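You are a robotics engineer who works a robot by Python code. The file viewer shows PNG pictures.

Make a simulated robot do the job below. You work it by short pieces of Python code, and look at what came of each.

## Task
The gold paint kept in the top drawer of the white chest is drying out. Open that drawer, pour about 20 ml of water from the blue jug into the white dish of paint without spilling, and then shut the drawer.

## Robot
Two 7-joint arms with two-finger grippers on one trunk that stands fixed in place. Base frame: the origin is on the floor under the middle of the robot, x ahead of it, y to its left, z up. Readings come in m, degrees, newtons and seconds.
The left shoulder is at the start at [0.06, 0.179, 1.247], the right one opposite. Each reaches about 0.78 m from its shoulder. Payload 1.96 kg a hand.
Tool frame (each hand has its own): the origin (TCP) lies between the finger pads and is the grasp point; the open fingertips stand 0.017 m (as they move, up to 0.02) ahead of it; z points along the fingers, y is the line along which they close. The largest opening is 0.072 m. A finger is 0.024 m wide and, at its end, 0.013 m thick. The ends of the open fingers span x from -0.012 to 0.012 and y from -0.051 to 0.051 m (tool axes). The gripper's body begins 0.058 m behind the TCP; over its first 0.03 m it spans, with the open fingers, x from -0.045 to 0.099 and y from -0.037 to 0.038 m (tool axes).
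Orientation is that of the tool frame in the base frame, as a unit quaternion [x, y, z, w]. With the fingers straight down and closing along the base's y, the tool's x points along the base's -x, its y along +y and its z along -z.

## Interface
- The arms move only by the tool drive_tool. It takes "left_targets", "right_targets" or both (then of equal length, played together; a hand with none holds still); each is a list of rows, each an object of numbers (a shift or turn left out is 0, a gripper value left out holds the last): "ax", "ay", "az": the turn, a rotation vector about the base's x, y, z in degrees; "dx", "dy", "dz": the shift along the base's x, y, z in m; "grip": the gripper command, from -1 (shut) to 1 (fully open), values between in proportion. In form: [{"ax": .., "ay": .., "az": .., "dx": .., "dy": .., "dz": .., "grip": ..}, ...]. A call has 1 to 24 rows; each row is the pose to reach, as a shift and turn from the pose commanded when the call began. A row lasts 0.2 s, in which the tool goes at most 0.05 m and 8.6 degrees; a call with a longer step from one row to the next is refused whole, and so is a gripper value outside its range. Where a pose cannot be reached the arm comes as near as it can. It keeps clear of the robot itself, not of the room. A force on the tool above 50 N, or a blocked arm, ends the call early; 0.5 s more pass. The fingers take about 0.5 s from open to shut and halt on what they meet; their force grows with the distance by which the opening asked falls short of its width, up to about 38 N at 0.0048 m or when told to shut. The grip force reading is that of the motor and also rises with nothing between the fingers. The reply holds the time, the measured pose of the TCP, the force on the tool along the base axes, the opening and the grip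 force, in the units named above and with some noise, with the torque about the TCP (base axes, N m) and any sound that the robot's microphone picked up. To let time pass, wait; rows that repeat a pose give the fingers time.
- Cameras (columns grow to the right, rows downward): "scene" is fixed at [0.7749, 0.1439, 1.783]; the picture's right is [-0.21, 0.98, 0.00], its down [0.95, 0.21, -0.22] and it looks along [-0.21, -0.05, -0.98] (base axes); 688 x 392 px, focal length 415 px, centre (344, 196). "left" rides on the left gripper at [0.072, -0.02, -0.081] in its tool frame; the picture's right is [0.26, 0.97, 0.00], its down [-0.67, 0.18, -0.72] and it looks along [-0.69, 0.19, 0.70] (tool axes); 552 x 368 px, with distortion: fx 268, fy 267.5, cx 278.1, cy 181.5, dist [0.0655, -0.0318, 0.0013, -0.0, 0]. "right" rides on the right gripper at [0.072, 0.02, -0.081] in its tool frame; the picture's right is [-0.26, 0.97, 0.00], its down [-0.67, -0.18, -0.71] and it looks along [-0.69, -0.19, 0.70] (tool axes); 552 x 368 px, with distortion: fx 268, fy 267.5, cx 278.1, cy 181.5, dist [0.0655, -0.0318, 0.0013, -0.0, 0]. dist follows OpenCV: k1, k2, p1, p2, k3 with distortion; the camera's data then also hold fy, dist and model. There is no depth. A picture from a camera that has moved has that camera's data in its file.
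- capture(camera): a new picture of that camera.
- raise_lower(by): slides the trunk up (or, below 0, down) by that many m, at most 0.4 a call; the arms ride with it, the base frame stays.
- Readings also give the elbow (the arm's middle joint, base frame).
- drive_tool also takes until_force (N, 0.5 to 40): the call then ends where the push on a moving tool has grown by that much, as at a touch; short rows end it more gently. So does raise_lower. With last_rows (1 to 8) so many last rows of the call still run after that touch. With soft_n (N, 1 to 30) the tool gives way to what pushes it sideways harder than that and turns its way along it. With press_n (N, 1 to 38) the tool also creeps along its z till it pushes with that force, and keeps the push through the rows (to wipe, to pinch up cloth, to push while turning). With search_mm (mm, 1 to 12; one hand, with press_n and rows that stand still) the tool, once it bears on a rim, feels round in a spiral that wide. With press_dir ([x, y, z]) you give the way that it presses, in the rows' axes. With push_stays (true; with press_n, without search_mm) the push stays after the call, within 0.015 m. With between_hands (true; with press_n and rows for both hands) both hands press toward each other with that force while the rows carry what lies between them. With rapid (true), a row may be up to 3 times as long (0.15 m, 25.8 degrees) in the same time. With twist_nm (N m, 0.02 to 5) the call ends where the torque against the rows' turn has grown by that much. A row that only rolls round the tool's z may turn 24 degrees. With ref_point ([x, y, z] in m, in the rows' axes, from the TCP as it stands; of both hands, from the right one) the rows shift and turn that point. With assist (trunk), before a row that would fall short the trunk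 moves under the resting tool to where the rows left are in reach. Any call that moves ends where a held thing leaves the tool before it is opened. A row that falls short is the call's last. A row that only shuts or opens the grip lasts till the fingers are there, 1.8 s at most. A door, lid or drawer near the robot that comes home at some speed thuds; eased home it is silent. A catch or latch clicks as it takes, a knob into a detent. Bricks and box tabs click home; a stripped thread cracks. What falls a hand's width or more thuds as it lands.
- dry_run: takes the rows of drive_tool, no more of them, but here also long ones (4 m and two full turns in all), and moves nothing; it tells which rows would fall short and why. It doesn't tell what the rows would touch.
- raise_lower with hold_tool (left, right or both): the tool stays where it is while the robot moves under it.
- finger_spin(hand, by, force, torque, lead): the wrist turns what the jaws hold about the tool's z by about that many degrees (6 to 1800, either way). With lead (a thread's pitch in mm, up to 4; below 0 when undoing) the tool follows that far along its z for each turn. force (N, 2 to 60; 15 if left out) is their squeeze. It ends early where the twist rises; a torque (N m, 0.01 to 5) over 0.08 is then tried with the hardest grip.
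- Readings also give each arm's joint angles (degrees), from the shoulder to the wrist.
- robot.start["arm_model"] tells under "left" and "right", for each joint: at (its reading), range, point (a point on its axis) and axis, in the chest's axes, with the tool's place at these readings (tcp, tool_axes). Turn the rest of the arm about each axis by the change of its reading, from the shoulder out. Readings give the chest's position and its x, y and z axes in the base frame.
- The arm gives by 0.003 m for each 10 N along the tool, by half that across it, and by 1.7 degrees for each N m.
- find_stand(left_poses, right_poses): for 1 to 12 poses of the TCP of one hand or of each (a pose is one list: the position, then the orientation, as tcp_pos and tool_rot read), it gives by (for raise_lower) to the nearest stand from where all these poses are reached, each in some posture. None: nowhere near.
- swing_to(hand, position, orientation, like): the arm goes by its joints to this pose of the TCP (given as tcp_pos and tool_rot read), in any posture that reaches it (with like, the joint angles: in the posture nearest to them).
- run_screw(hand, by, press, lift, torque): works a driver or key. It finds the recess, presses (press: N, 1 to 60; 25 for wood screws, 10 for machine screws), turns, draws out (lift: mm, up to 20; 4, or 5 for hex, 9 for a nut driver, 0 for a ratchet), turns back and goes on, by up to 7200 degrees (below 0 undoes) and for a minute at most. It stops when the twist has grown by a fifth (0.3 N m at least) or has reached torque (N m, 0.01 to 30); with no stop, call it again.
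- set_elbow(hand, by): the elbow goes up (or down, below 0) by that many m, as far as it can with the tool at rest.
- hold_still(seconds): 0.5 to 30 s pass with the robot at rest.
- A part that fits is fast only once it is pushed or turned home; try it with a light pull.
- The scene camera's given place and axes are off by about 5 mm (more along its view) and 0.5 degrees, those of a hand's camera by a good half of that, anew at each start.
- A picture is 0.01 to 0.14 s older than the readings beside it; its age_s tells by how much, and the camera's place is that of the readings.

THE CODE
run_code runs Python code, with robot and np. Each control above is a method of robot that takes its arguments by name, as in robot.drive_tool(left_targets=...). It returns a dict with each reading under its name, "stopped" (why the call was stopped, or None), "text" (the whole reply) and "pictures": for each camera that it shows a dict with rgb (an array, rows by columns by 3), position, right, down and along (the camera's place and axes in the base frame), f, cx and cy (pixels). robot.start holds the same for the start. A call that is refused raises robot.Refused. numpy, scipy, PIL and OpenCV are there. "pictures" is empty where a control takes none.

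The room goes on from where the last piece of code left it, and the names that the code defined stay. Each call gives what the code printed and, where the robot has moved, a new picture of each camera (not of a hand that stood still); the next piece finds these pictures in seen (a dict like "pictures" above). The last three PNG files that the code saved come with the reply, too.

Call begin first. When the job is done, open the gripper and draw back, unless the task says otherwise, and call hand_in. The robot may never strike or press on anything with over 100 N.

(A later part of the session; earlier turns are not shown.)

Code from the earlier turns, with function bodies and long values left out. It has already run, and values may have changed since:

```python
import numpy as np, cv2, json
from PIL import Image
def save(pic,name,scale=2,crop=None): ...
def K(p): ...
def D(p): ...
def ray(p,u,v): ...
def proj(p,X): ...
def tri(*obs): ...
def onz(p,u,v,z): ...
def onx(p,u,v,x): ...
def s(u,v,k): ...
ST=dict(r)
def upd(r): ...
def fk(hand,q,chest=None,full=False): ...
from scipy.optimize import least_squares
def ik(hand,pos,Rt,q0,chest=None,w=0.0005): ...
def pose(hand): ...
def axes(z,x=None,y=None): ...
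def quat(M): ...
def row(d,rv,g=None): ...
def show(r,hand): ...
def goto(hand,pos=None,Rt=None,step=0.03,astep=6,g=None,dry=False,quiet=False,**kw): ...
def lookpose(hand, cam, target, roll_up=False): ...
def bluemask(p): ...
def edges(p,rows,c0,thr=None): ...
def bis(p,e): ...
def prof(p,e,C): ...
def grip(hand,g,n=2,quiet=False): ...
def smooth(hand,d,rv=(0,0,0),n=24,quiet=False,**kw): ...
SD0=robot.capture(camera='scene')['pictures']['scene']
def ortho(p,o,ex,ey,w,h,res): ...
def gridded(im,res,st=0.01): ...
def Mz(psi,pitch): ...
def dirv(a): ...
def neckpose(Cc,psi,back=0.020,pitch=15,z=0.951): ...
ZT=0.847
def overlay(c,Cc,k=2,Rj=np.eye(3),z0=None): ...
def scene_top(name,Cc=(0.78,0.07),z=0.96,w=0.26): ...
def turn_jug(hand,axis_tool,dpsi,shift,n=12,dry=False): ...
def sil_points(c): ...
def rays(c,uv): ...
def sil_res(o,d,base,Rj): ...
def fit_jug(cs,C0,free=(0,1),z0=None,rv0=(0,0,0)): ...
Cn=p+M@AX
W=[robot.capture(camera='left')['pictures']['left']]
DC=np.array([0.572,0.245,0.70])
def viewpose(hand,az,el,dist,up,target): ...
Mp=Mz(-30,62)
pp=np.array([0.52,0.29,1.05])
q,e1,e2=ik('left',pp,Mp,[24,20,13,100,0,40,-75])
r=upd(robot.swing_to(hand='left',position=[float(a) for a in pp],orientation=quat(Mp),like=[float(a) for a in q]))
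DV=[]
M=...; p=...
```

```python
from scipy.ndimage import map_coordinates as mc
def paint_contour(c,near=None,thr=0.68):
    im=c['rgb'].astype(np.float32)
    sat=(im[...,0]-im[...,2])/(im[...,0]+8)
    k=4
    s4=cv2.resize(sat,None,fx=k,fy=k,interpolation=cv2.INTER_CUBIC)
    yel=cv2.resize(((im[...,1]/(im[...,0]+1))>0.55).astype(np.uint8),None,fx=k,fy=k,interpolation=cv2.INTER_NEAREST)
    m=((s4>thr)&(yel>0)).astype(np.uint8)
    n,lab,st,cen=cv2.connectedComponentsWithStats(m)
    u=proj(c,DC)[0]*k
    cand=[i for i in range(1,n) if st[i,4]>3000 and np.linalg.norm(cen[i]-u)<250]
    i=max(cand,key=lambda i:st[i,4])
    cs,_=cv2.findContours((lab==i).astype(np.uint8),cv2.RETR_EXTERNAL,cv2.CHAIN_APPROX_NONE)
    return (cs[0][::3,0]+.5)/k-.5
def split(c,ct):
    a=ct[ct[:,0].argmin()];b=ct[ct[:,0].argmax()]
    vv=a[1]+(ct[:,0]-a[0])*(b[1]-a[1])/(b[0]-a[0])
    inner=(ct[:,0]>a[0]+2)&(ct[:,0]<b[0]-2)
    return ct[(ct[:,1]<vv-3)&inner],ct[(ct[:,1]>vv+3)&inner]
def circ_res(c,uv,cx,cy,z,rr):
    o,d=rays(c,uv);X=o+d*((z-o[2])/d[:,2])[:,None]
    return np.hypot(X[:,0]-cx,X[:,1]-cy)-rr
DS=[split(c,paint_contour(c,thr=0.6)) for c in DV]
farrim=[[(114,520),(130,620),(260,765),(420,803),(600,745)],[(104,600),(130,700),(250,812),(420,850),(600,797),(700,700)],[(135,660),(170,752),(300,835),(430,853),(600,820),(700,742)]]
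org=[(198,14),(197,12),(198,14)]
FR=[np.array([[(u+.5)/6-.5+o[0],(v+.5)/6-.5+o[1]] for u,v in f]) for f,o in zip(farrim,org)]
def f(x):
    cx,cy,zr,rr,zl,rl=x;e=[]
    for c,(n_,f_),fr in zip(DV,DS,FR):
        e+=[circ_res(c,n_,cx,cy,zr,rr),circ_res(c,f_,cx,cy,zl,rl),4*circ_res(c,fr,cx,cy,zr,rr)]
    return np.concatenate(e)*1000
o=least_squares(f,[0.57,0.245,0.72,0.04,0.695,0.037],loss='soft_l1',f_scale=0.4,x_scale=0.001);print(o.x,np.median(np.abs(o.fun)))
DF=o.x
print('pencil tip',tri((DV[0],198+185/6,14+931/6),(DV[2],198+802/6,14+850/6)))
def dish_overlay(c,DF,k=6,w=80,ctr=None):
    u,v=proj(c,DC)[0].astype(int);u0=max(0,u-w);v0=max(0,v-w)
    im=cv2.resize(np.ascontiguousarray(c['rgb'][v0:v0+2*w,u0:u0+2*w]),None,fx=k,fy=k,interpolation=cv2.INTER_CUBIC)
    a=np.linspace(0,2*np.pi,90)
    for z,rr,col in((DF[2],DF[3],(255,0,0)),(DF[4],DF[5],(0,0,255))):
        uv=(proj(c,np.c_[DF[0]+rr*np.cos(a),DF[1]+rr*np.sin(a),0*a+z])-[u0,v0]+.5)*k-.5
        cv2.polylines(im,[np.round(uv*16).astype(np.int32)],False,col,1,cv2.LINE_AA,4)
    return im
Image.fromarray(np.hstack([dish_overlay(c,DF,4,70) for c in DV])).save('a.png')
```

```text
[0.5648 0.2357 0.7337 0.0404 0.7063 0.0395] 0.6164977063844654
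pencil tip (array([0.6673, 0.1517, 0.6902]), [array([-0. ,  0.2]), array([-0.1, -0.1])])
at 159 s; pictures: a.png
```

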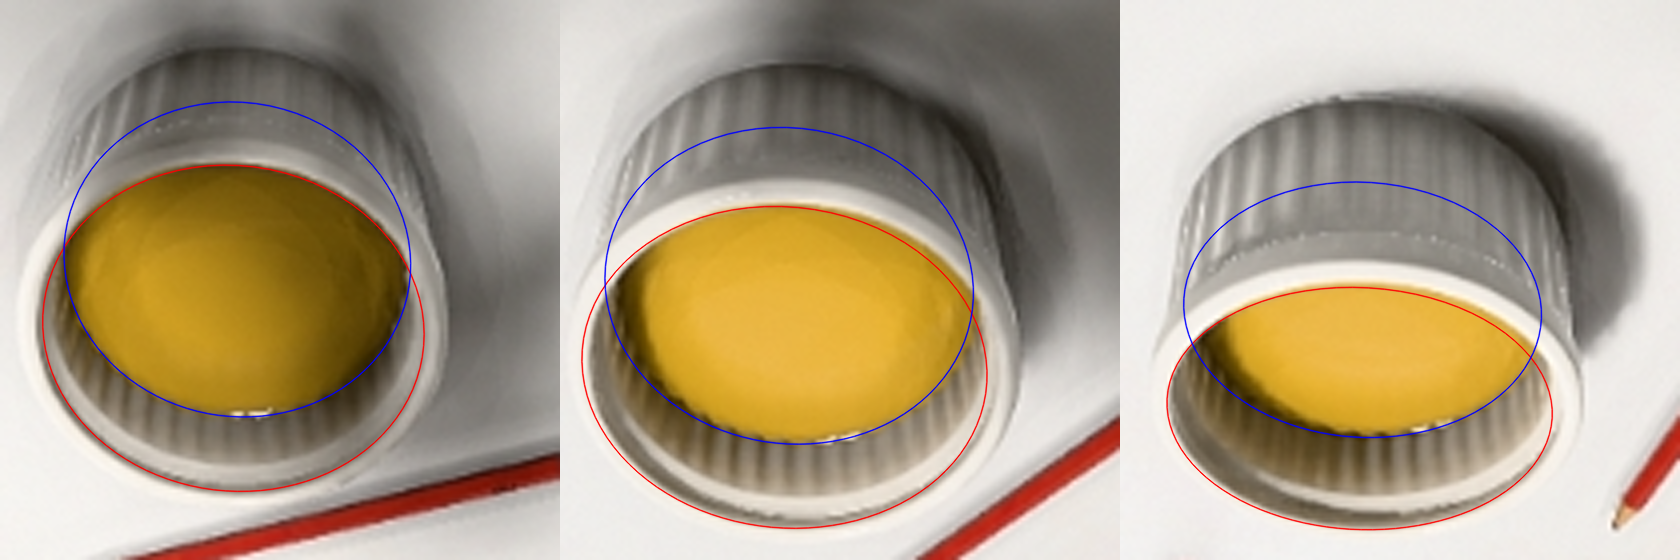

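```python
DC=np.array([0.565,0.236,0.715])
goto('left',[0.53,0.32,0.93],None)
goto('left',[0.52,0.29,1.08],Mz(-30,55))
C2=np.array([0.7728,0.046,ZT]);PHI=-116
def handlepose(Cc,phi,psi=None,back=0.0,pitch=15,z=0.934,rb=0.088):
    psi=phi+180 if psi is None else psi
    M=Mz(psi,pitch);bar=np.array([Cc[0],Cc[1],z])+rb*dirv(phi)
    return bar-(0.002+back)*M[:,2],M
ch=[0.0018,0.0019,1.0]
for back in(0.07,0.0):
    p,M=handlepose(C2,PHI,55,back)
    for q0 in([0,70,0,40,60,-50,-90],[10,80,60,40,0,50,-90],[10,80,-60,40,0,50,90]):
        q,e1,e2=ik('right',p,M,q0,chest=ch);print(back,p,np.round(q),round(e1,4),round(e2,2),fk('right',q,ch,True)[2][3])
p,M=handlepose(C2,PHI,55,0.08)
print(goto('right',p+[0,0,0.10],M,dry=True))
```

```text
left t 160.6 stop None pos [0.5389, 0.3228, 0.8939] rot [0.699, 0.698, -0.078, 0.13] F [0.3, -0.9, 0.1] None T [0.0, -0.03, 0.01] w 0.0717 0.0 q [37.8, 54.4, 22.6, 75.7, -1.2, 55.0, -113.1] el [0.2568, 0.313, 1.2307] chest 1.1005
  >> ['left hand out of reach, approached as far as the arm can: row 3 (row 3: joint 6 at its end (1 is at the shoulder); short by 0.009 m and 0.0 degrees)', "left joints allow a turn about the tool's z of: [60.0, -290.0]"]
left t 163.9 stop None pos [0.5171, 0.2879, 1.0807] rot [0.247, 0.922, -0.078, 0.288] F [0.0, 0.2, -0.2] None T [-0.01, 0.01, 0.01] w 0.0717 0.0 q [47.0, 16.8, 26.4, 102.6, 29.0, 44.0, -70.8] el [0.147, 0.246, 1.349] chest 1.1016
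  >> ["left joints allow a turn about the tool's z of: [160.0, -250.0]"]
0.07 [ 0.6943 -0.0901  0.9526] [-15.  63. -41.  63. -61. -75.  70.] 0.0 0.0 [ 0.3096 -0.1345  1.0997]
0.07 [ 0.6943 -0.0901  0.9526] [ 38.  77.  70.  63.  10.  34. -88.] 0.0 0.0 [ 0.2887 -0.3168  1.0493]
0.07 [ 0.6943 -0.0901  0.9526] [-20.  68. -52.  63. -51. -79.  73.] 0.0 0.0 [ 0.3117 -0.1167  1.0839]
0.0 [ 0.7331 -0.0347  0.9345] [-16.  76. -48.  42. -52. -67.  80.] 0.0 0.0 [ 0.3243 -0.1284  1.0421]
0.0 [ 0.7331 -0.0347  0.9345] [ 21.  83.  67.  42.   9.  37. -86.] 0.0 0.0 [ 0.3225 -0.2462  1.0211]
0.0 [ 0.7331 -0.0347  0.9345] [-20.  82. -64.  42. -38. -71.  84.] 0.0 0.0 [ 0.3239 -0.1166  1.0255]
every row is in reach
at 164 s; pictures: scene, left
```

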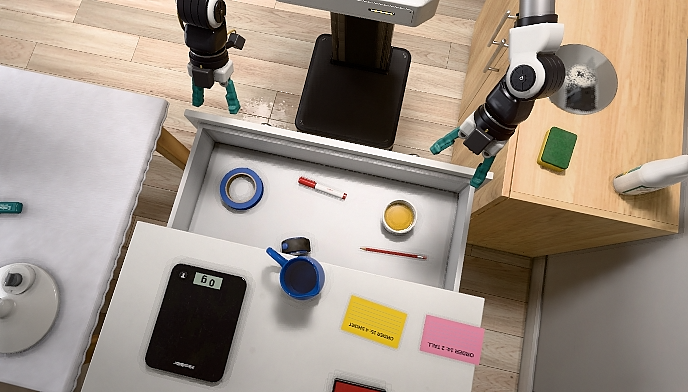

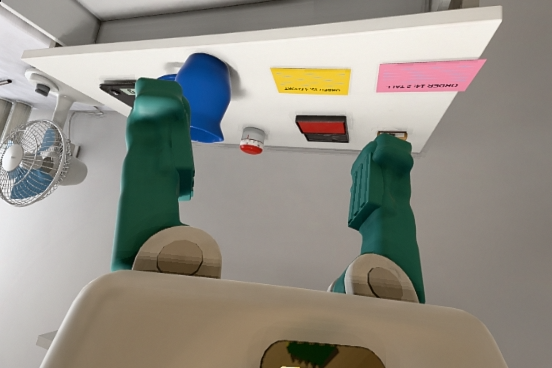

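```python
p,M=handlepose(C2,PHI,55,0.09)
goto('right',[0.56,-0.15,1.06],Mz(55,50),step=0.025,astep=5)
goto('right',p+[0,0,0.09],M,step=0.02,astep=4)
```

```text
right t 166.8 stop None pos [0.5601, -0.1488, 1.0576] rot [-0.435, 0.834, 0.158, 0.301] F [-0.1, -0.2, 0.5] None T [-0.02, 0.0, 0.0] w 0.0572 0.1 q [33.4, 28.4, 30.8, 94.6, 30.0, 45.1, -81.8] el [0.2005, -0.2457, 1.3236] chest 1.1011
  >> ["right joints allow a turn about the tool's z of: [260.0, -140.0]"]
right t 169.0 stop None pos [0.6828, -0.1075, 1.0477] rot [-0.365, 0.705, 0.28, 0.539] F [0.8, -0.5, -0.5] None T [0.03, -0.02, 0.03] w 0.0572 0.1 q [35.1, 63.9, 48.4, 68.1, 47.2, 39.5, -107.9] el [0.2802, -0.3059, 1.1997] chest 1.1011
  >> ["right joints allow a turn about the tool's z of: [290.0, -110.0]"]
at 169 s; pictures: scene, right
```

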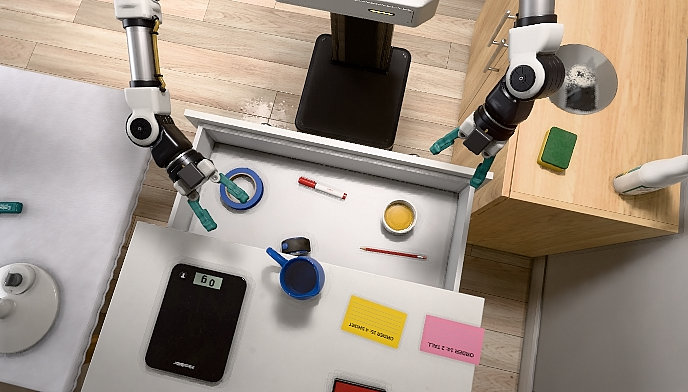

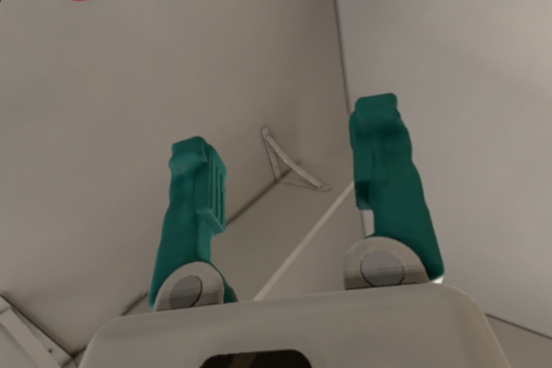

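```python
r=upd(robot.raise_lower(by=-0.09));show(r,'right')
p,M=handlepose(C2,PHI,55,0.04)
print(goto('right',p,M,dry=True))
goto('right',p,M,step=0.012,g=0.1)
r=upd(robot.hold_still(seconds=0.5))
c=robot.capture(camera='right')['pictures']['right']
HAND=np.array([[0.037,0.105],[0.048,0.1095],[0.058,0.111],[0.07,0.1085],[0.081,0.101],[0.0875,0.09],[0.089,0.081],[0.086,0.069],[0.078,0.057],[0.067,0.045],[0.057,0.039],[0.046,0.036]])
def overlay2(c,base,phi,k=2,Rj=np.eye(3)):
    im=overlay(c,base,k,Rj,z0=base[2])
    X=(HAND[:,:1]*dirv(phi)+HAND[:,1:]*[0,0,1])@Rj.T+base
    uv=(proj(c,X)+.5)*k-.5
    cv2.polylines(im,[np.round(uv*16).astype(np.int32)],False,(255,0,0),1,cv2.LINE_AA,4)
    return im
Image.fromarray(overlay2(c,C2,PHI)).save('a.png')
cS,im=scene_top('b.png',(0.74,0.0),0.94,0.24)
```

```text
right t 170.6 stop None pos [0.6828, -0.1074, 0.9583] rot [-0.365, 0.704, 0.28, 0.54] F [-0.2, 0.7, 0.0] None T [-0.02, -0.01, -0.01] w 0.0572 0.0 q [34.6, 63.1, 47.1, 68.3, 49.0, 39.9, -108.7] el [0.2813, -0.2999, 1.1099] chest 1.0106
every row is in reach
right t 172.1 stop None pos [0.7106, -0.068, 0.9424] rot [-0.367, 0.703, 0.282, 0.541] F [0.2, 0.1, -1.0] None T [0.0, -0.02, 0.01] w 0.039 0.1 q [25.3, 69.0, 45.1, 57.3, 47.1, 39.0, -105.5] el [0.3076, -0.2701, 1.0832] chest 1.0106
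  >> ["right joints allow a turn about the tool's z of: [280.0, -110.0]"]
at 173 s; pictures: scene, right, left, a.png, b.png
```

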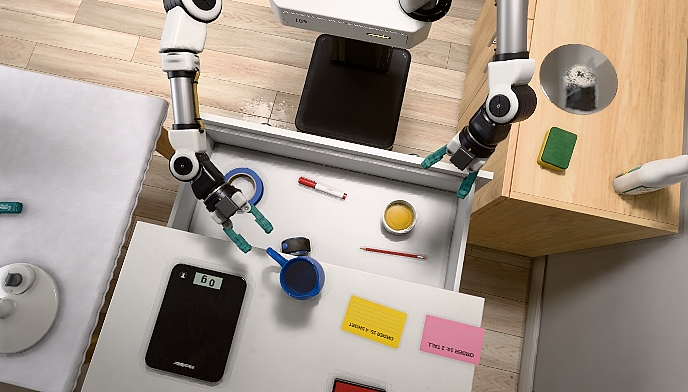

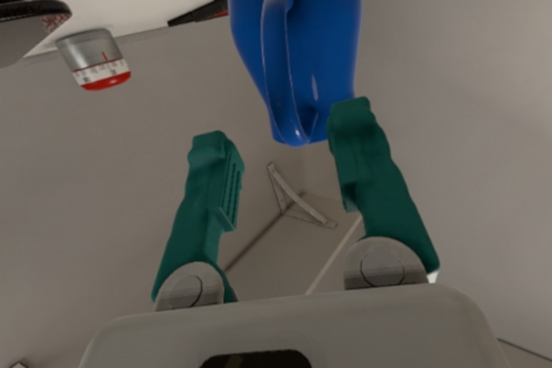

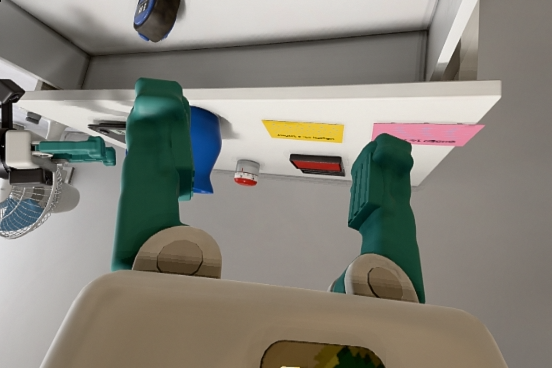

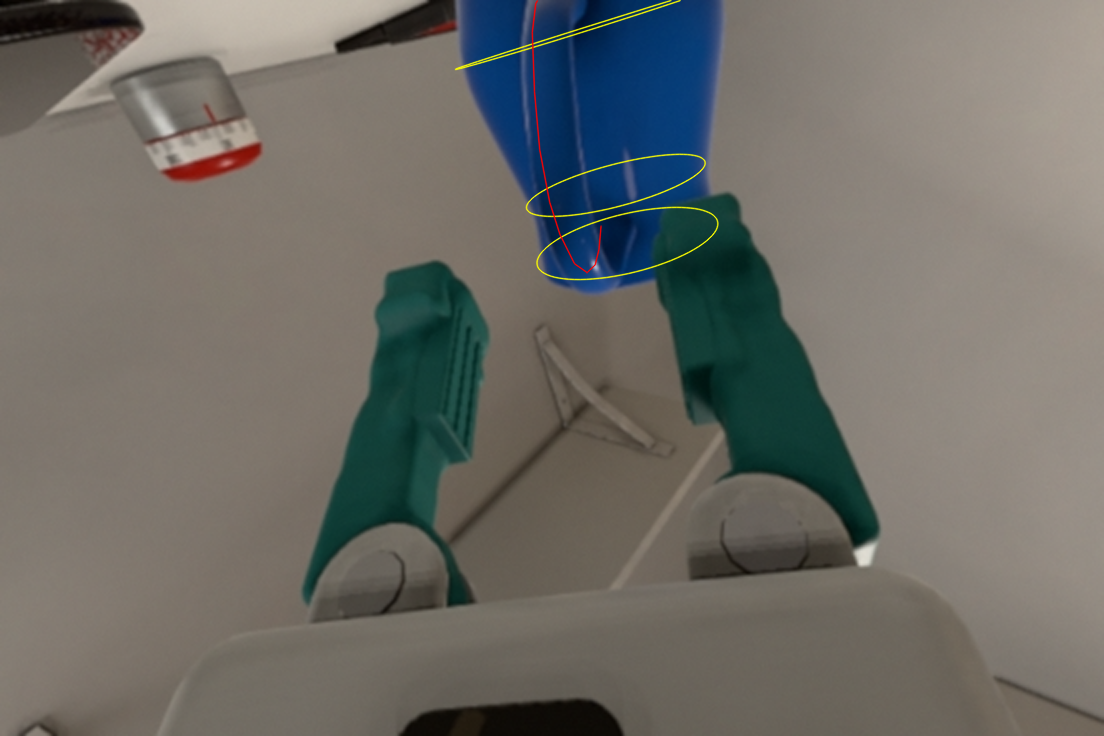

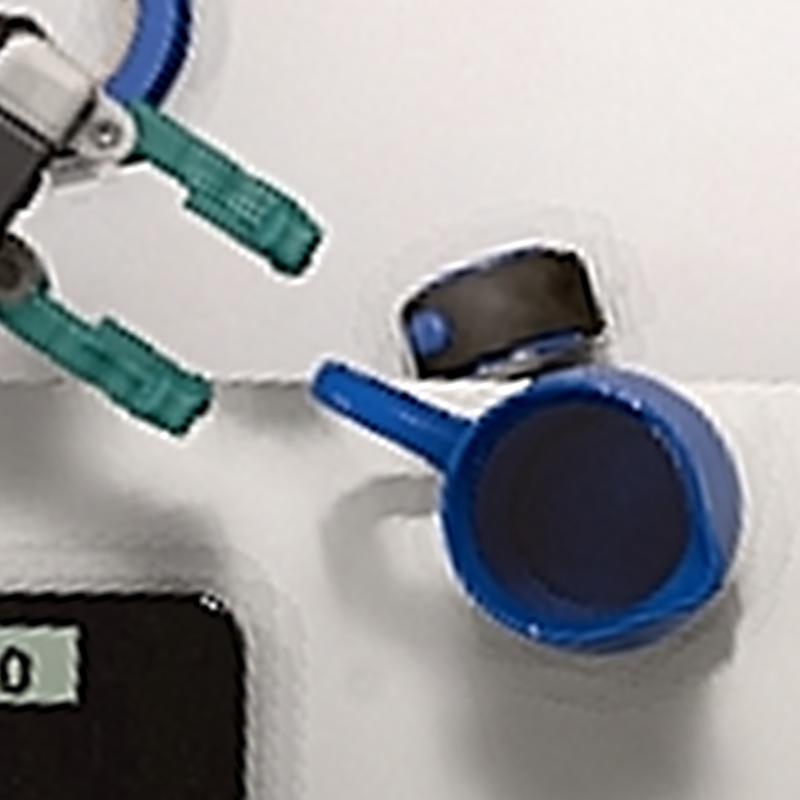

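```python
p,M=handlepose(C2,-117.5,55,0.0)
print(goto('right',p,M,dry=True))
goto('right',p,M,step=0.005,until_force=3)
r=upd(robot.hold_still(seconds=0.5))
c=robot.capture(camera='right')['pictures']['right']
p,M=pose('right')
a=gridded(ortho(c,p+0.011*M[:,0],M[:,1],M[:,2],0.10,0.10,0.00015),0.00015)
Image.fromarray(a).save('a.png')
cS,im=scene_top('b.png',(0.74,0.0),0.94,0.24)
print(M.T@(np.r_[C2[:2],0.934]+0.088*dirv(-117.5)-p))
```

```text
every row is in reach
right t 174.9 stop None pos [0.7316, -0.0331, 0.9378] rot [-0.367, 0.703, 0.283, 0.539] F [0.0, 0.1, 0.3] None T [-0.05, -0.02, 0.01] w 0.039 0.1 q [16.1, 74.1, 42.3, 44.4, 44.8, 40.1, -99.8] el [0.325, -0.2302, 1.0566] chest 1.0106
  >> ["right joints allow a turn about the tool's z of: [280.0, -80.0]"]
[0.0037 0.0011 0.0015]
at 175 s; pictures: scene, right, a.png, b.png
```

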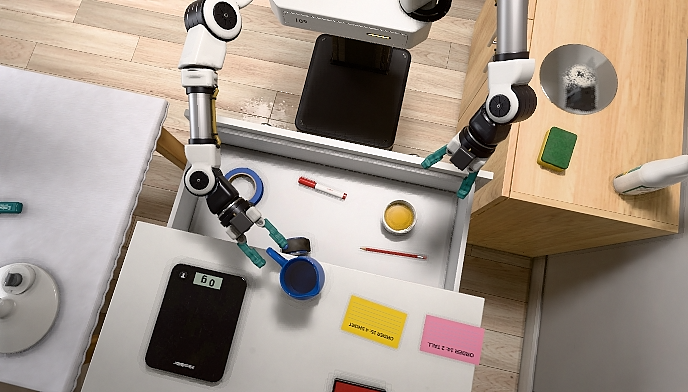

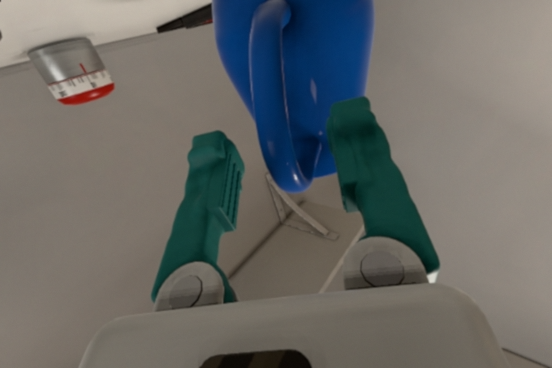

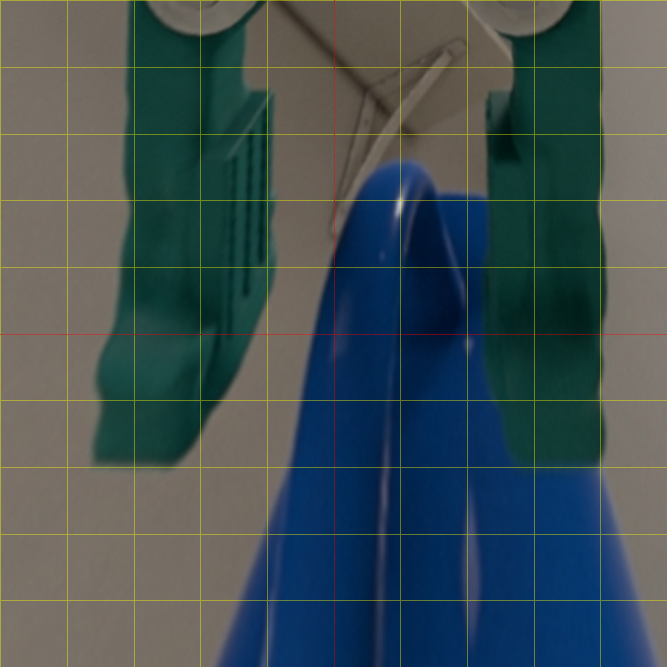

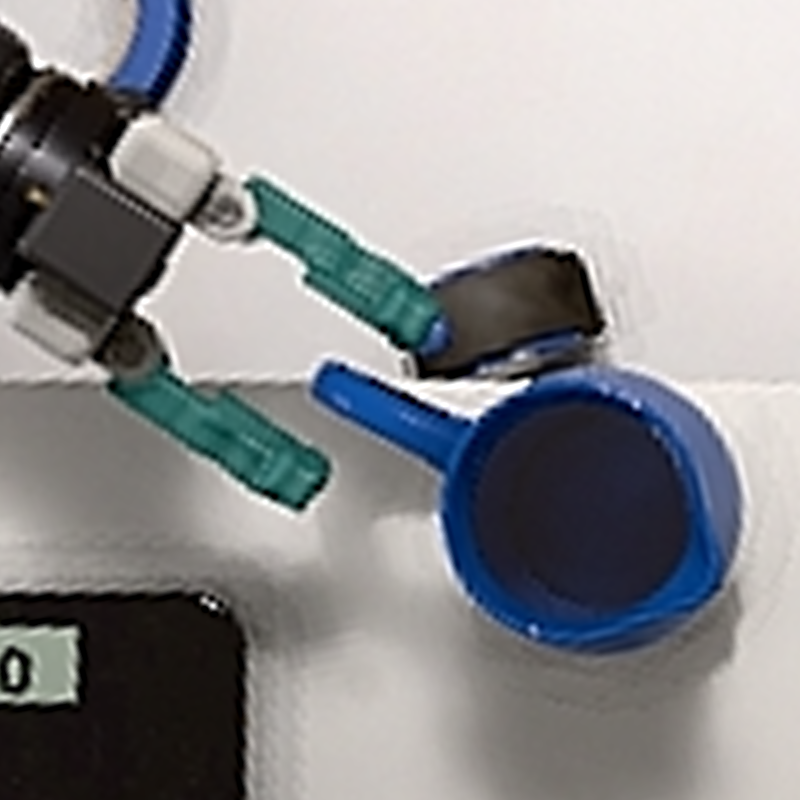

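```python
smooth('right',0.002*dirv(55)+[0,0,-0.002],n=3)
grip('right',-0.5,2);grip('right',-1,3)
r=upd(robot.hold_still(seconds=1));show(r,'right')
p,M=pose('right');AXR=M.T@(np.r_[C2[:2],0.934]-p);print(AXR)
cS,im=scene_top('a.png',(0.74,0.0),0.94,0.24)
print(turn_jug('right',AXR,-22,[0.001,0.002,0.0],n=14,dry=True))
turn_jug('right',AXR,-22,[0.001,0.002,0.0],n=14)
cS,im=scene_top('b.png',(0.74,0.0),0.94,0.24)
```

```text
right t 176.6 stop None pos [0.7328, -0.0321, 0.933] rot [-0.367, 0.703, 0.283, 0.539] F [0.1, 0.5, 0.0] None T [0.01, -0.03, -0.01] w 0.039 0.0 q [15.6, 75.0, 42.1, 43.1, 44.7, 40.3, -99.7] el [0.3249, -0.2271, 1.0558] chest 1.0106
  >> ["right joints allow a turn about the tool's z of: [280.0, -80.0]"]
right t 177.6 stop None pos [0.7324, -0.0321, 0.9329] rot [-0.367, 0.704, 0.282, 0.538] F [0.4, 0.1, -0.5] [0.22, -0.02, 0.04] T [-0.03, 0.01, 0.03] w 0.018 0.0 q [15.7, 74.9, 42.1, 43.4, 44.7, 40.3, -99.7] el [0.3245, -0.2283, 1.0526] chest 1.0106
  >> ["right joints allow a turn about the tool's z of: [280.0, -80.0]"]
right t 178.8 stop None pos [0.7332, -0.0324, 0.9349] rot [-0.369, 0.703, 0.281, 0.54] F [-0.2, -0.4, 0.6] [0.19, 0.14, 0.13] T [-0.11, -0.17, -0.04] w 0.007 37.7 q [15.8, 74.6, 42.2, 43.8, 44.7, 40.1, -100.0] el [0.3213, -0.2287, 1.057] chest 1.0106
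  >> ["right joints allow a turn about the tool's z of: [280.0, -80.0]"]
right t 179.8 stop None pos [0.7332, -0.0324, 0.9349] rot [-0.369, 0.703, 0.281, 0.54] F [1.0, -0.8, 0.1] [-0.04, -0.01, -0.17] T [-0.08, -0.14, 0.01] w 0.007 38.3 q [15.8, 74.6, 42.2, 43.7, 44.7, 40.1, -100.0] el [0.3213, -0.2287, 1.057] chest 1.0106
[-0.0218  0.0122  0.0842]
every row is in reach
right t 183.3 stop None pos [0.707, -0.0081, 0.9364] rot [-0.227, 0.762, 0.171, 0.582] F [-1.4, 0.0, 0.0] [-0.17, -1.37, 0.11] T [-0.27, -0.04, -0.1] w 0.006 37.0 q [33.7, 88.7, 84.6, 77.8, 46.6, -14.9, -132.4] el [0.3002, -0.3023, 1.0133] chest 1.0109
  >> ["right joints allow a turn about the tool's z of: [120.0, -290.0]"]
at 183 s; pictures: scene, right, a.png, b.png
```

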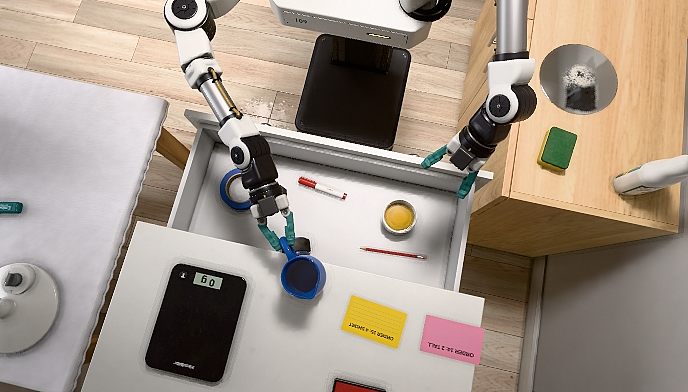

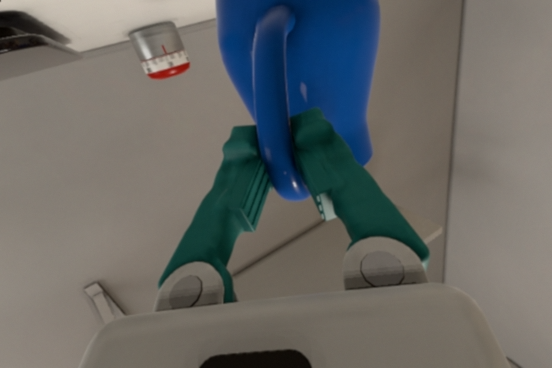

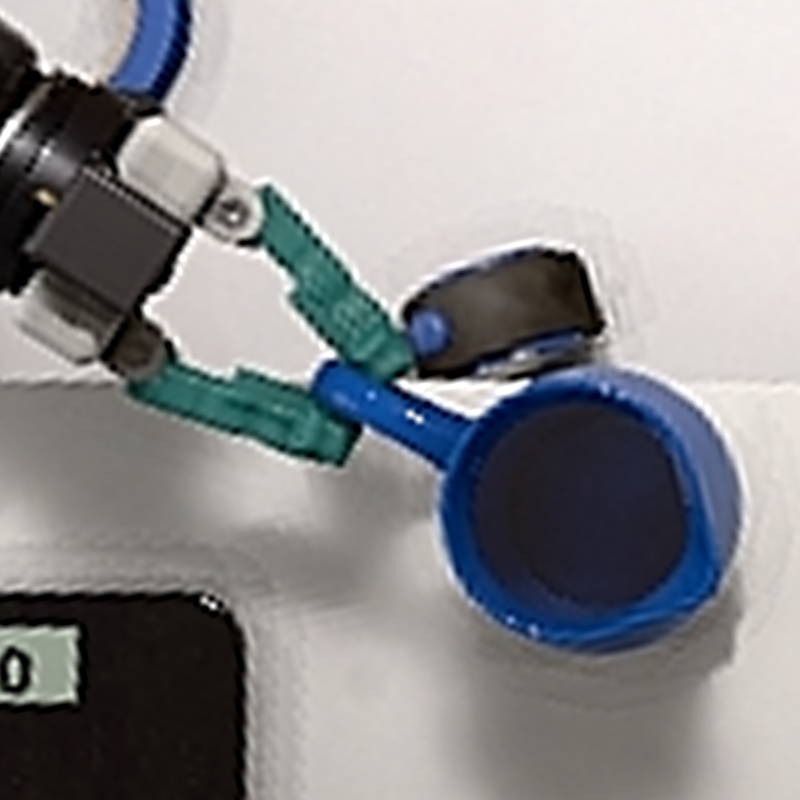

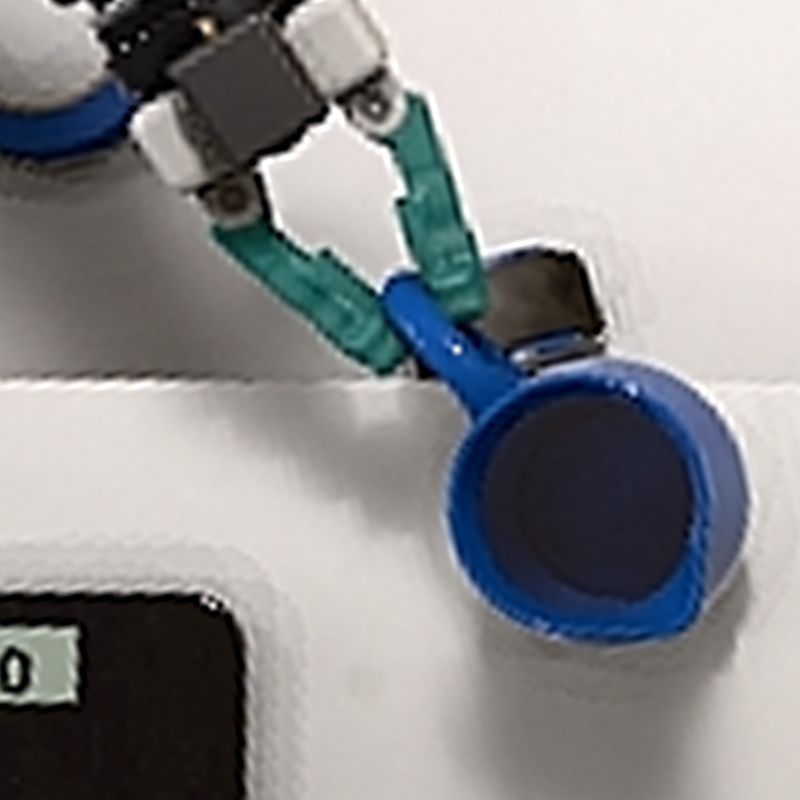

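```python
cam=np.array([0.75,0.03,0.96])+0.29*dirv(132)
p,M=lookpose('left',cam,np.array([0.75,0.03,0.965]))
print(p,goto('left',p,M,dry=True))
goto('left',p,M,step=0.02,astep=4)
robot.hold_still(seconds=0.5)
cl=robot.capture(camera='left')['pictures']['left'];cr=robot.capture(camera='right')['pictures']['right']
b,Rj=fit_jug([cl,cr],C2,(0,1,2,3,4))
b1,Rj1=fit_jug([cl],C2,(0,1,2,3,4))
Image.fromarray(overlay2(cl,b1,-141,3,Rj1)[:800,300:1400]).save('a.png')
```

```text
[0.6298 0.1638 0.9562] every row is in reach
left t 185.6 stop None pos [0.6276, 0.165, 0.9569] rot [0.484, 0.786, -0.109, 0.369] F [-0.5, -0.2, 0.0] None T [-0.03, -0.01, 0.01] w 0.0717 0.0 q [33.6, 41.8, 34.7, 80.4, 24.6, 40.4, -90.4] el [0.2381, 0.2764, 1.1924] chest 1.0112
  >> ["left joints allow a turn about the tool's z of: [130.0, -280.0]"]
fit [0.768  0.0519 0.8483] rv [0.9423 1.4967 0.    ] n 412 med 0.7937921823272104
fit [0.768  0.0516 0.8491] rv [-0.6324 -0.255   0.    ] n 253 med 1.6380554150121698
at 186 s; pictures: scene, left, a.png
```

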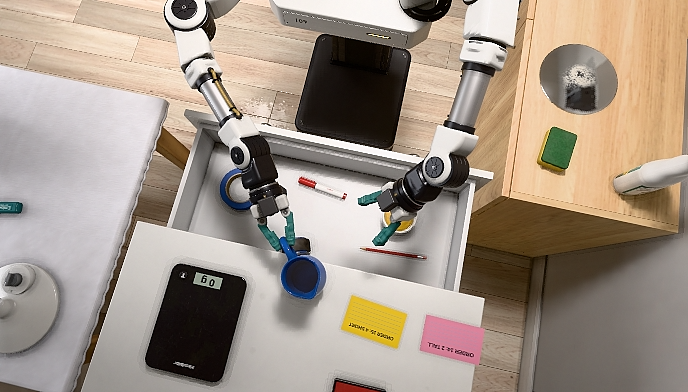

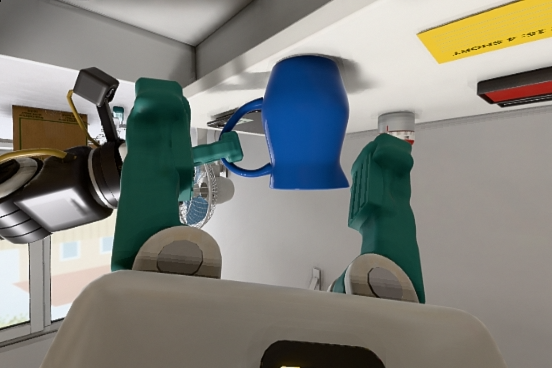

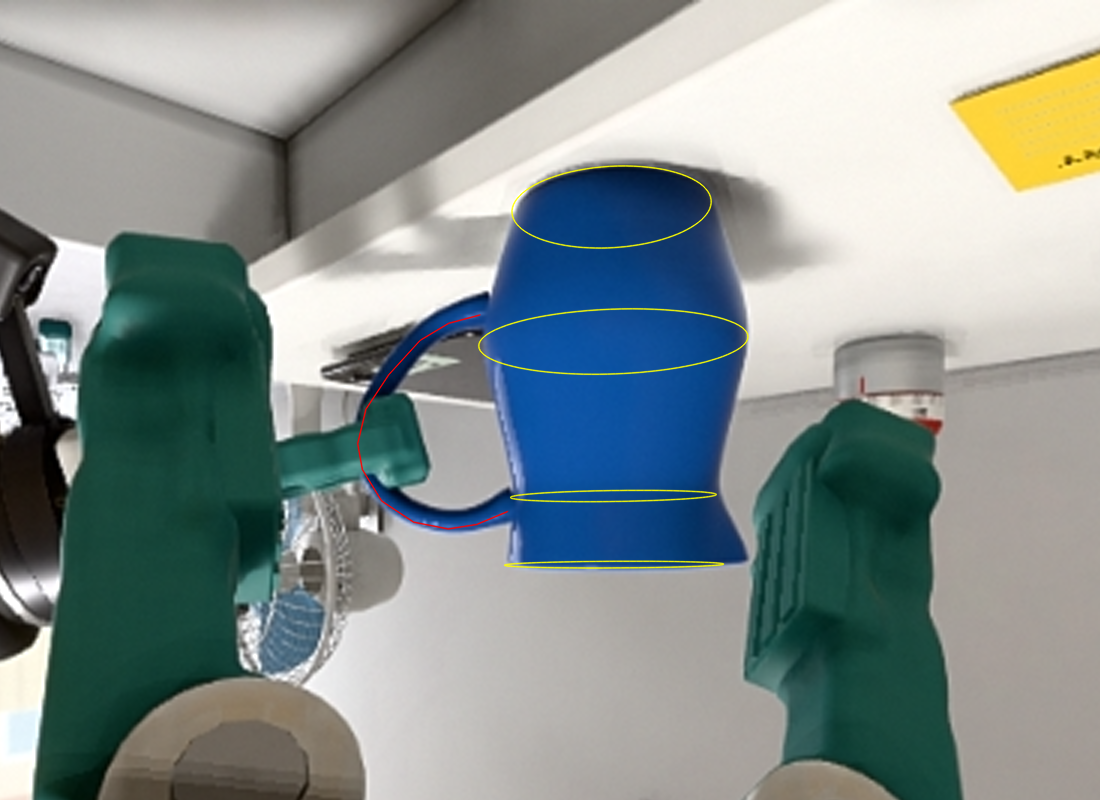

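```python
grip('right',-0.7,2);grip('right',-0.1,3)
r=upd(robot.hold_still(seconds=1.5));show(r,'right')
cl=robot.capture(camera='left')['pictures']['left'];cr=robot.capture(camera='right')['pictures']['right']
b,Rj=fit_jug([cl,cr],C2,(0,1))
cS,im=scene_top(None,(0.745,0.02),0.945,0.2)
im=ortho(cS,[0.745,0.02,0.945],[0,1,0],[1,0,0],0.2,0.2,0.0002)
Image.fromarray(im).save('a.png')
p,M=pose('right');print(np.degrees(np.arctan2(M[1,2],M[0,2])),M.T@(np.r_[b[:2],0.934]-p))
Image.fromarray(overlay2(cr,b,-141)).save('b.png')
```

```text
right t 187.0 stop None pos [0.707, -0.0081, 0.9365] rot [-0.227, 0.762, 0.172, 0.582] F [-0.1, -0.3, -0.6] [0.36, -0.04, -0.36] T [0.02, 0.03, -0.03] w 0.0108 0.2 q [33.8, 88.7, 84.6, 78.0, 46.5, -14.8, -132.4] el [0.3015, -0.2991, 1.0159] chest 1.0112
  >> ["right joints allow a turn about the tool's z of: [120.0, -290.0]"]
right t 188.2 stop None pos [0.7073, -0.0081, 0.9366] rot [-0.227, 0.762, 0.172, 0.581] F [-0.2, -0.5, -0.5] [-0.23, 0.0, 0.06] T [-0.01, 0.03, 0.03] w 0.0323 0.1 q [33.7, 88.5, 84.4, 77.8, 46.8, -14.7, -132.4] el [0.3047, -0.2987, 1.0139] chest 1.0112
  >> ["right joints allow a turn about the tool's z of: [120.0, -290.0]"]
right t 189.7 stop None pos [0.7073, -0.0081, 0.9366] rot [-0.227, 0.762, 0.172, 0.581] F [0.1, 1.0, 0.1] [-0.24, -0.3, -0.03] T [0.0, 0.01, 0.02] w 0.0323 0.1 q [33.7, 88.5, 84.4, 77.8, 46.8, -14.7, -132.4] el [0.3047, -0.2987, 1.0139] chest 1.0112
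fit [0.7692 0.0509 0.847 ] rv [0. 0. 0.] n 436 med 1.4109255426662457
33.07973777888482 [-0.0198  0.0156  0.0817]
at 190 s; pictures: scene, right, a.png, b.png
```

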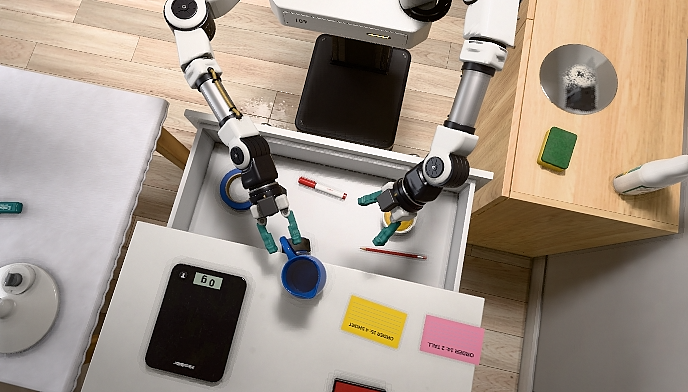

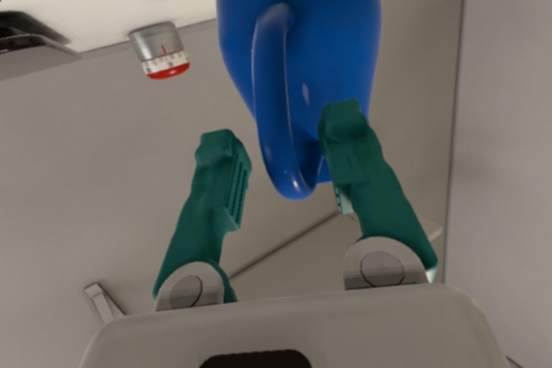

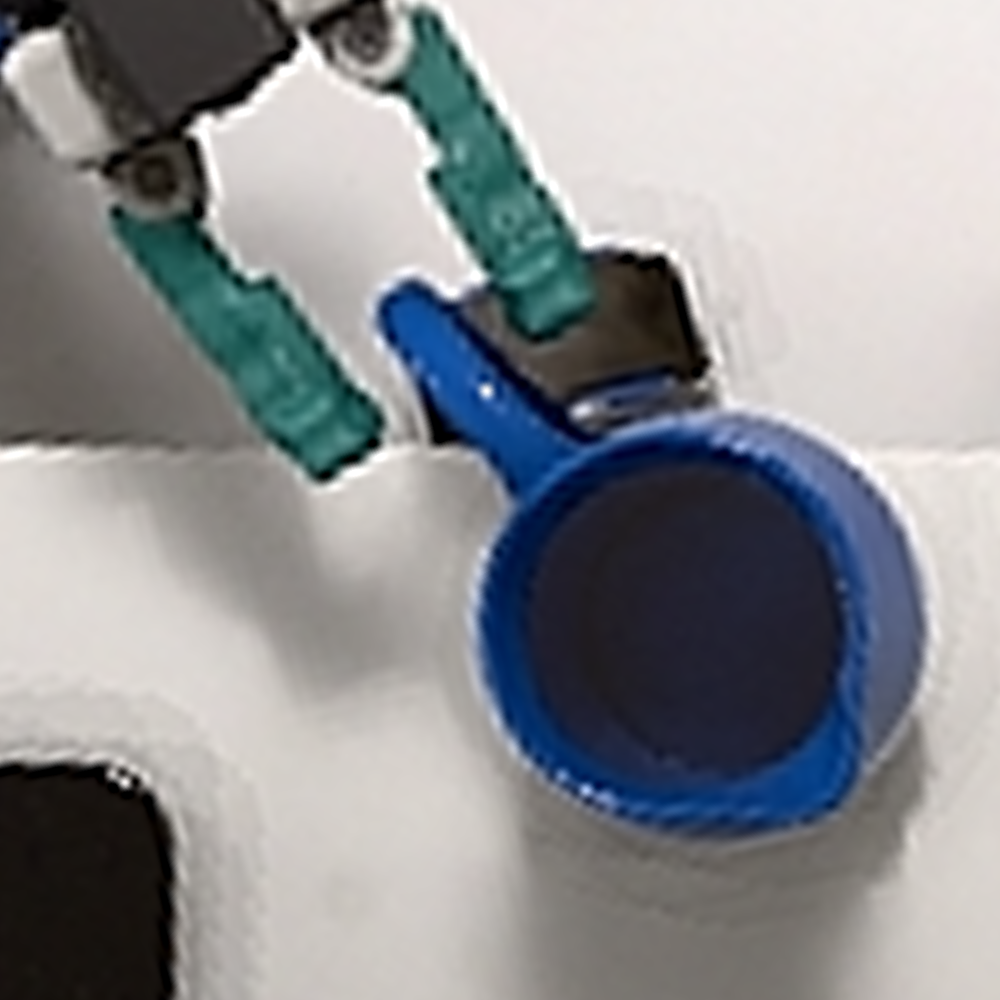

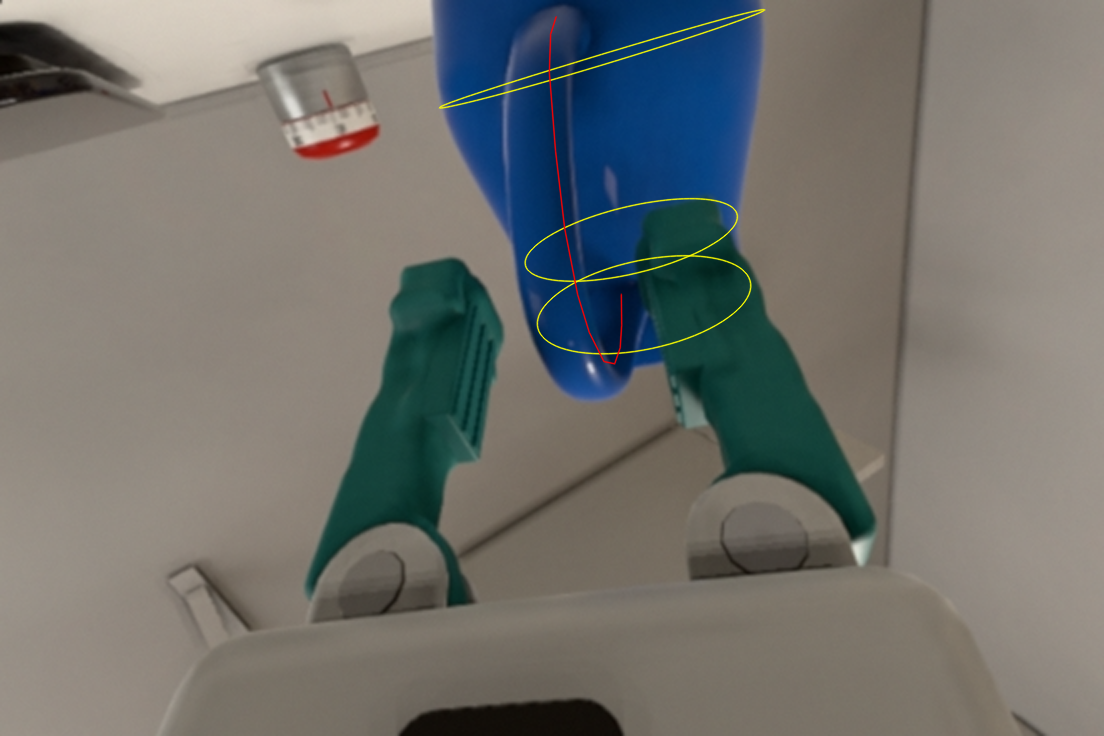

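```python
print(robot.dry_run(right_targets=[row(0.001*dirv(128),[0,0,9.5])])['text'])
smooth('right',0.001*dirv(128)-0.0005*dirv(42),[0,0,9.5],n=8)
r=upd(robot.hold_still(seconds=10));show(r,'right');F_empty=r['right_mean force']
grip('right',-0.6,2);grip('right',-1,3)
r=upd(robot.hold_still(seconds=1));show(r,'right')
GP=pose('right');GQ=ST['right_joint angles'];GCH=ST['chest position'][2]
cr0=robot.capture(camera='right')['pictures']['right'];cl0=robot.capture(camera='left')['pictures']['left']
smooth('right',[0,0,0.012],n=12)
r=upd(robot.hold_still(seconds=3));show(r,'right')
cr1=robot.capture(camera='right')['pictures']['right'];cl1=robot.capture(camera='left')['pictures']['left']
Image.fromarray(np.hstack([cv2.resize(np.ascontiguousarray(c['rgb'][30:220,180:370]),None,fx=4,fy=4,interpolation=cv2.INTER_CUBIC) for c in(cl0,cl1)])).save('a.png')
Image.fromarray(np.hstack([cv2.resize(np.ascontiguousarray(c['rgb'][0:230,180:410]),None,fx=3,fy=3,interpolation=cv2.INTER_CUBIC) for c in(cr0,cr1)])).save('b.png')
```

```text
every row is in reach
right t 191.6 stop None pos [0.7049, -0.0074, 0.9336] rot [-0.288, 0.739, 0.22, 0.568] F [0.2, -0.6, 0.2] None T [0.0, -0.03, 0.01] w 0.0323 0.1 q [28.3, 72.1, 61.4, 72.6, 61.3, 9.0, -126.7] el [0.305, -0.2767, 1.0807] chest 1.0112
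  >> ["right joints allow a turn about the tool's z of: [300.0, -150.0]"]
right t 201.6 stop None pos [0.7048, -0.0073, 0.9336] rot [-0.288, 0.739, 0.22, 0.568] F [-0.1, -0.3, 0.2] [0.03, -0.03, -0.02] T [-0.03, 0.0, 0.01] w 0.0323 0.2 q [28.4, 72.1, 61.5, 72.6, 61.3, 9.0, -126.7] el [0.305, -0.2767, 1.0807] chest 1.0112
right t 202.6 stop None pos [0.7053, -0.0073, 0.9336] rot [-0.289, 0.739, 0.22, 0.568] F [-0.3, -0.5, 0.3] [-0.03, 0.09, -0.09] T [0.02, -0.04, 0.0] w 0.0139 0.1 q [28.1, 71.9, 61.1, 72.4, 61.3, 9.2, -126.4] el [0.3067, -0.276, 1.079] chest 1.0112
  >> ["right joints allow a turn about the tool's z of: [300.0, -150.0]"]
right t 204.0 stop None pos [0.7047, -0.0074, 0.9336] rot [-0.288, 0.74, 0.22, 0.567] F [0.0, 0.2, -0.2] [-0.28, -0.1, -0.03] T [0.0, 0.03, -0.04] w 0.0053 37.1 q [28.2, 71.9, 61.1, 72.6, 61.4, 9.1, -126.3] el [0.3056, -0.2746, 1.0788] chest 1.0112
  >> ["right joints allow a turn about the tool's z of: [300.0, -150.0]"]
right t 205.0 stop None pos [0.7047, -0.0074, 0.9336] rot [-0.288, 0.74, 0.22, 0.567] F [0.0, -0.1, -0.6] [-0.33, 0.38, -0.37] T [0.02, 0.01, -0.01] w 0.0053 37.2 q [28.2, 71.8, 61.1, 72.6, 61.3, 9.1, -126.3] el [0.3056, -0.2746, 1.0788] chest 1.0112
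right t 207.7 stop None pos [0.7053, -0.008, 0.948] rot [-0.289, 0.74, 0.22, 0.565] F [-0.3, 0.8, -3.1] None T [-0.03, 0.1, 0.02] w 0.0041 36.3 q [27.4, 68.9, 59.2, 72.6, 61.3, 10.1, -123.1] el [0.3014, -0.2709, 1.0914] chest 1.0112
  >> ["right joints allow a turn about the tool's z of: [300.0, -150.0]"]
right t 210.7 stop None pos [0.7052, -0.008, 0.948] rot [-0.289, 0.74, 0.22, 0.566] F [0.7, 1.1, -2.4] [0.27, 0.19, -2.59] T [-0.04, 0.04, 0.0] w 0.0041 36.4 q [27.5, 69.1, 59.4, 72.6, 61.3, 10.0, -123.3] el [0.3029, -0.2745, 1.0895] chest 1.0112
at 211 s; pictures: scene, right, a.png, b.png
```

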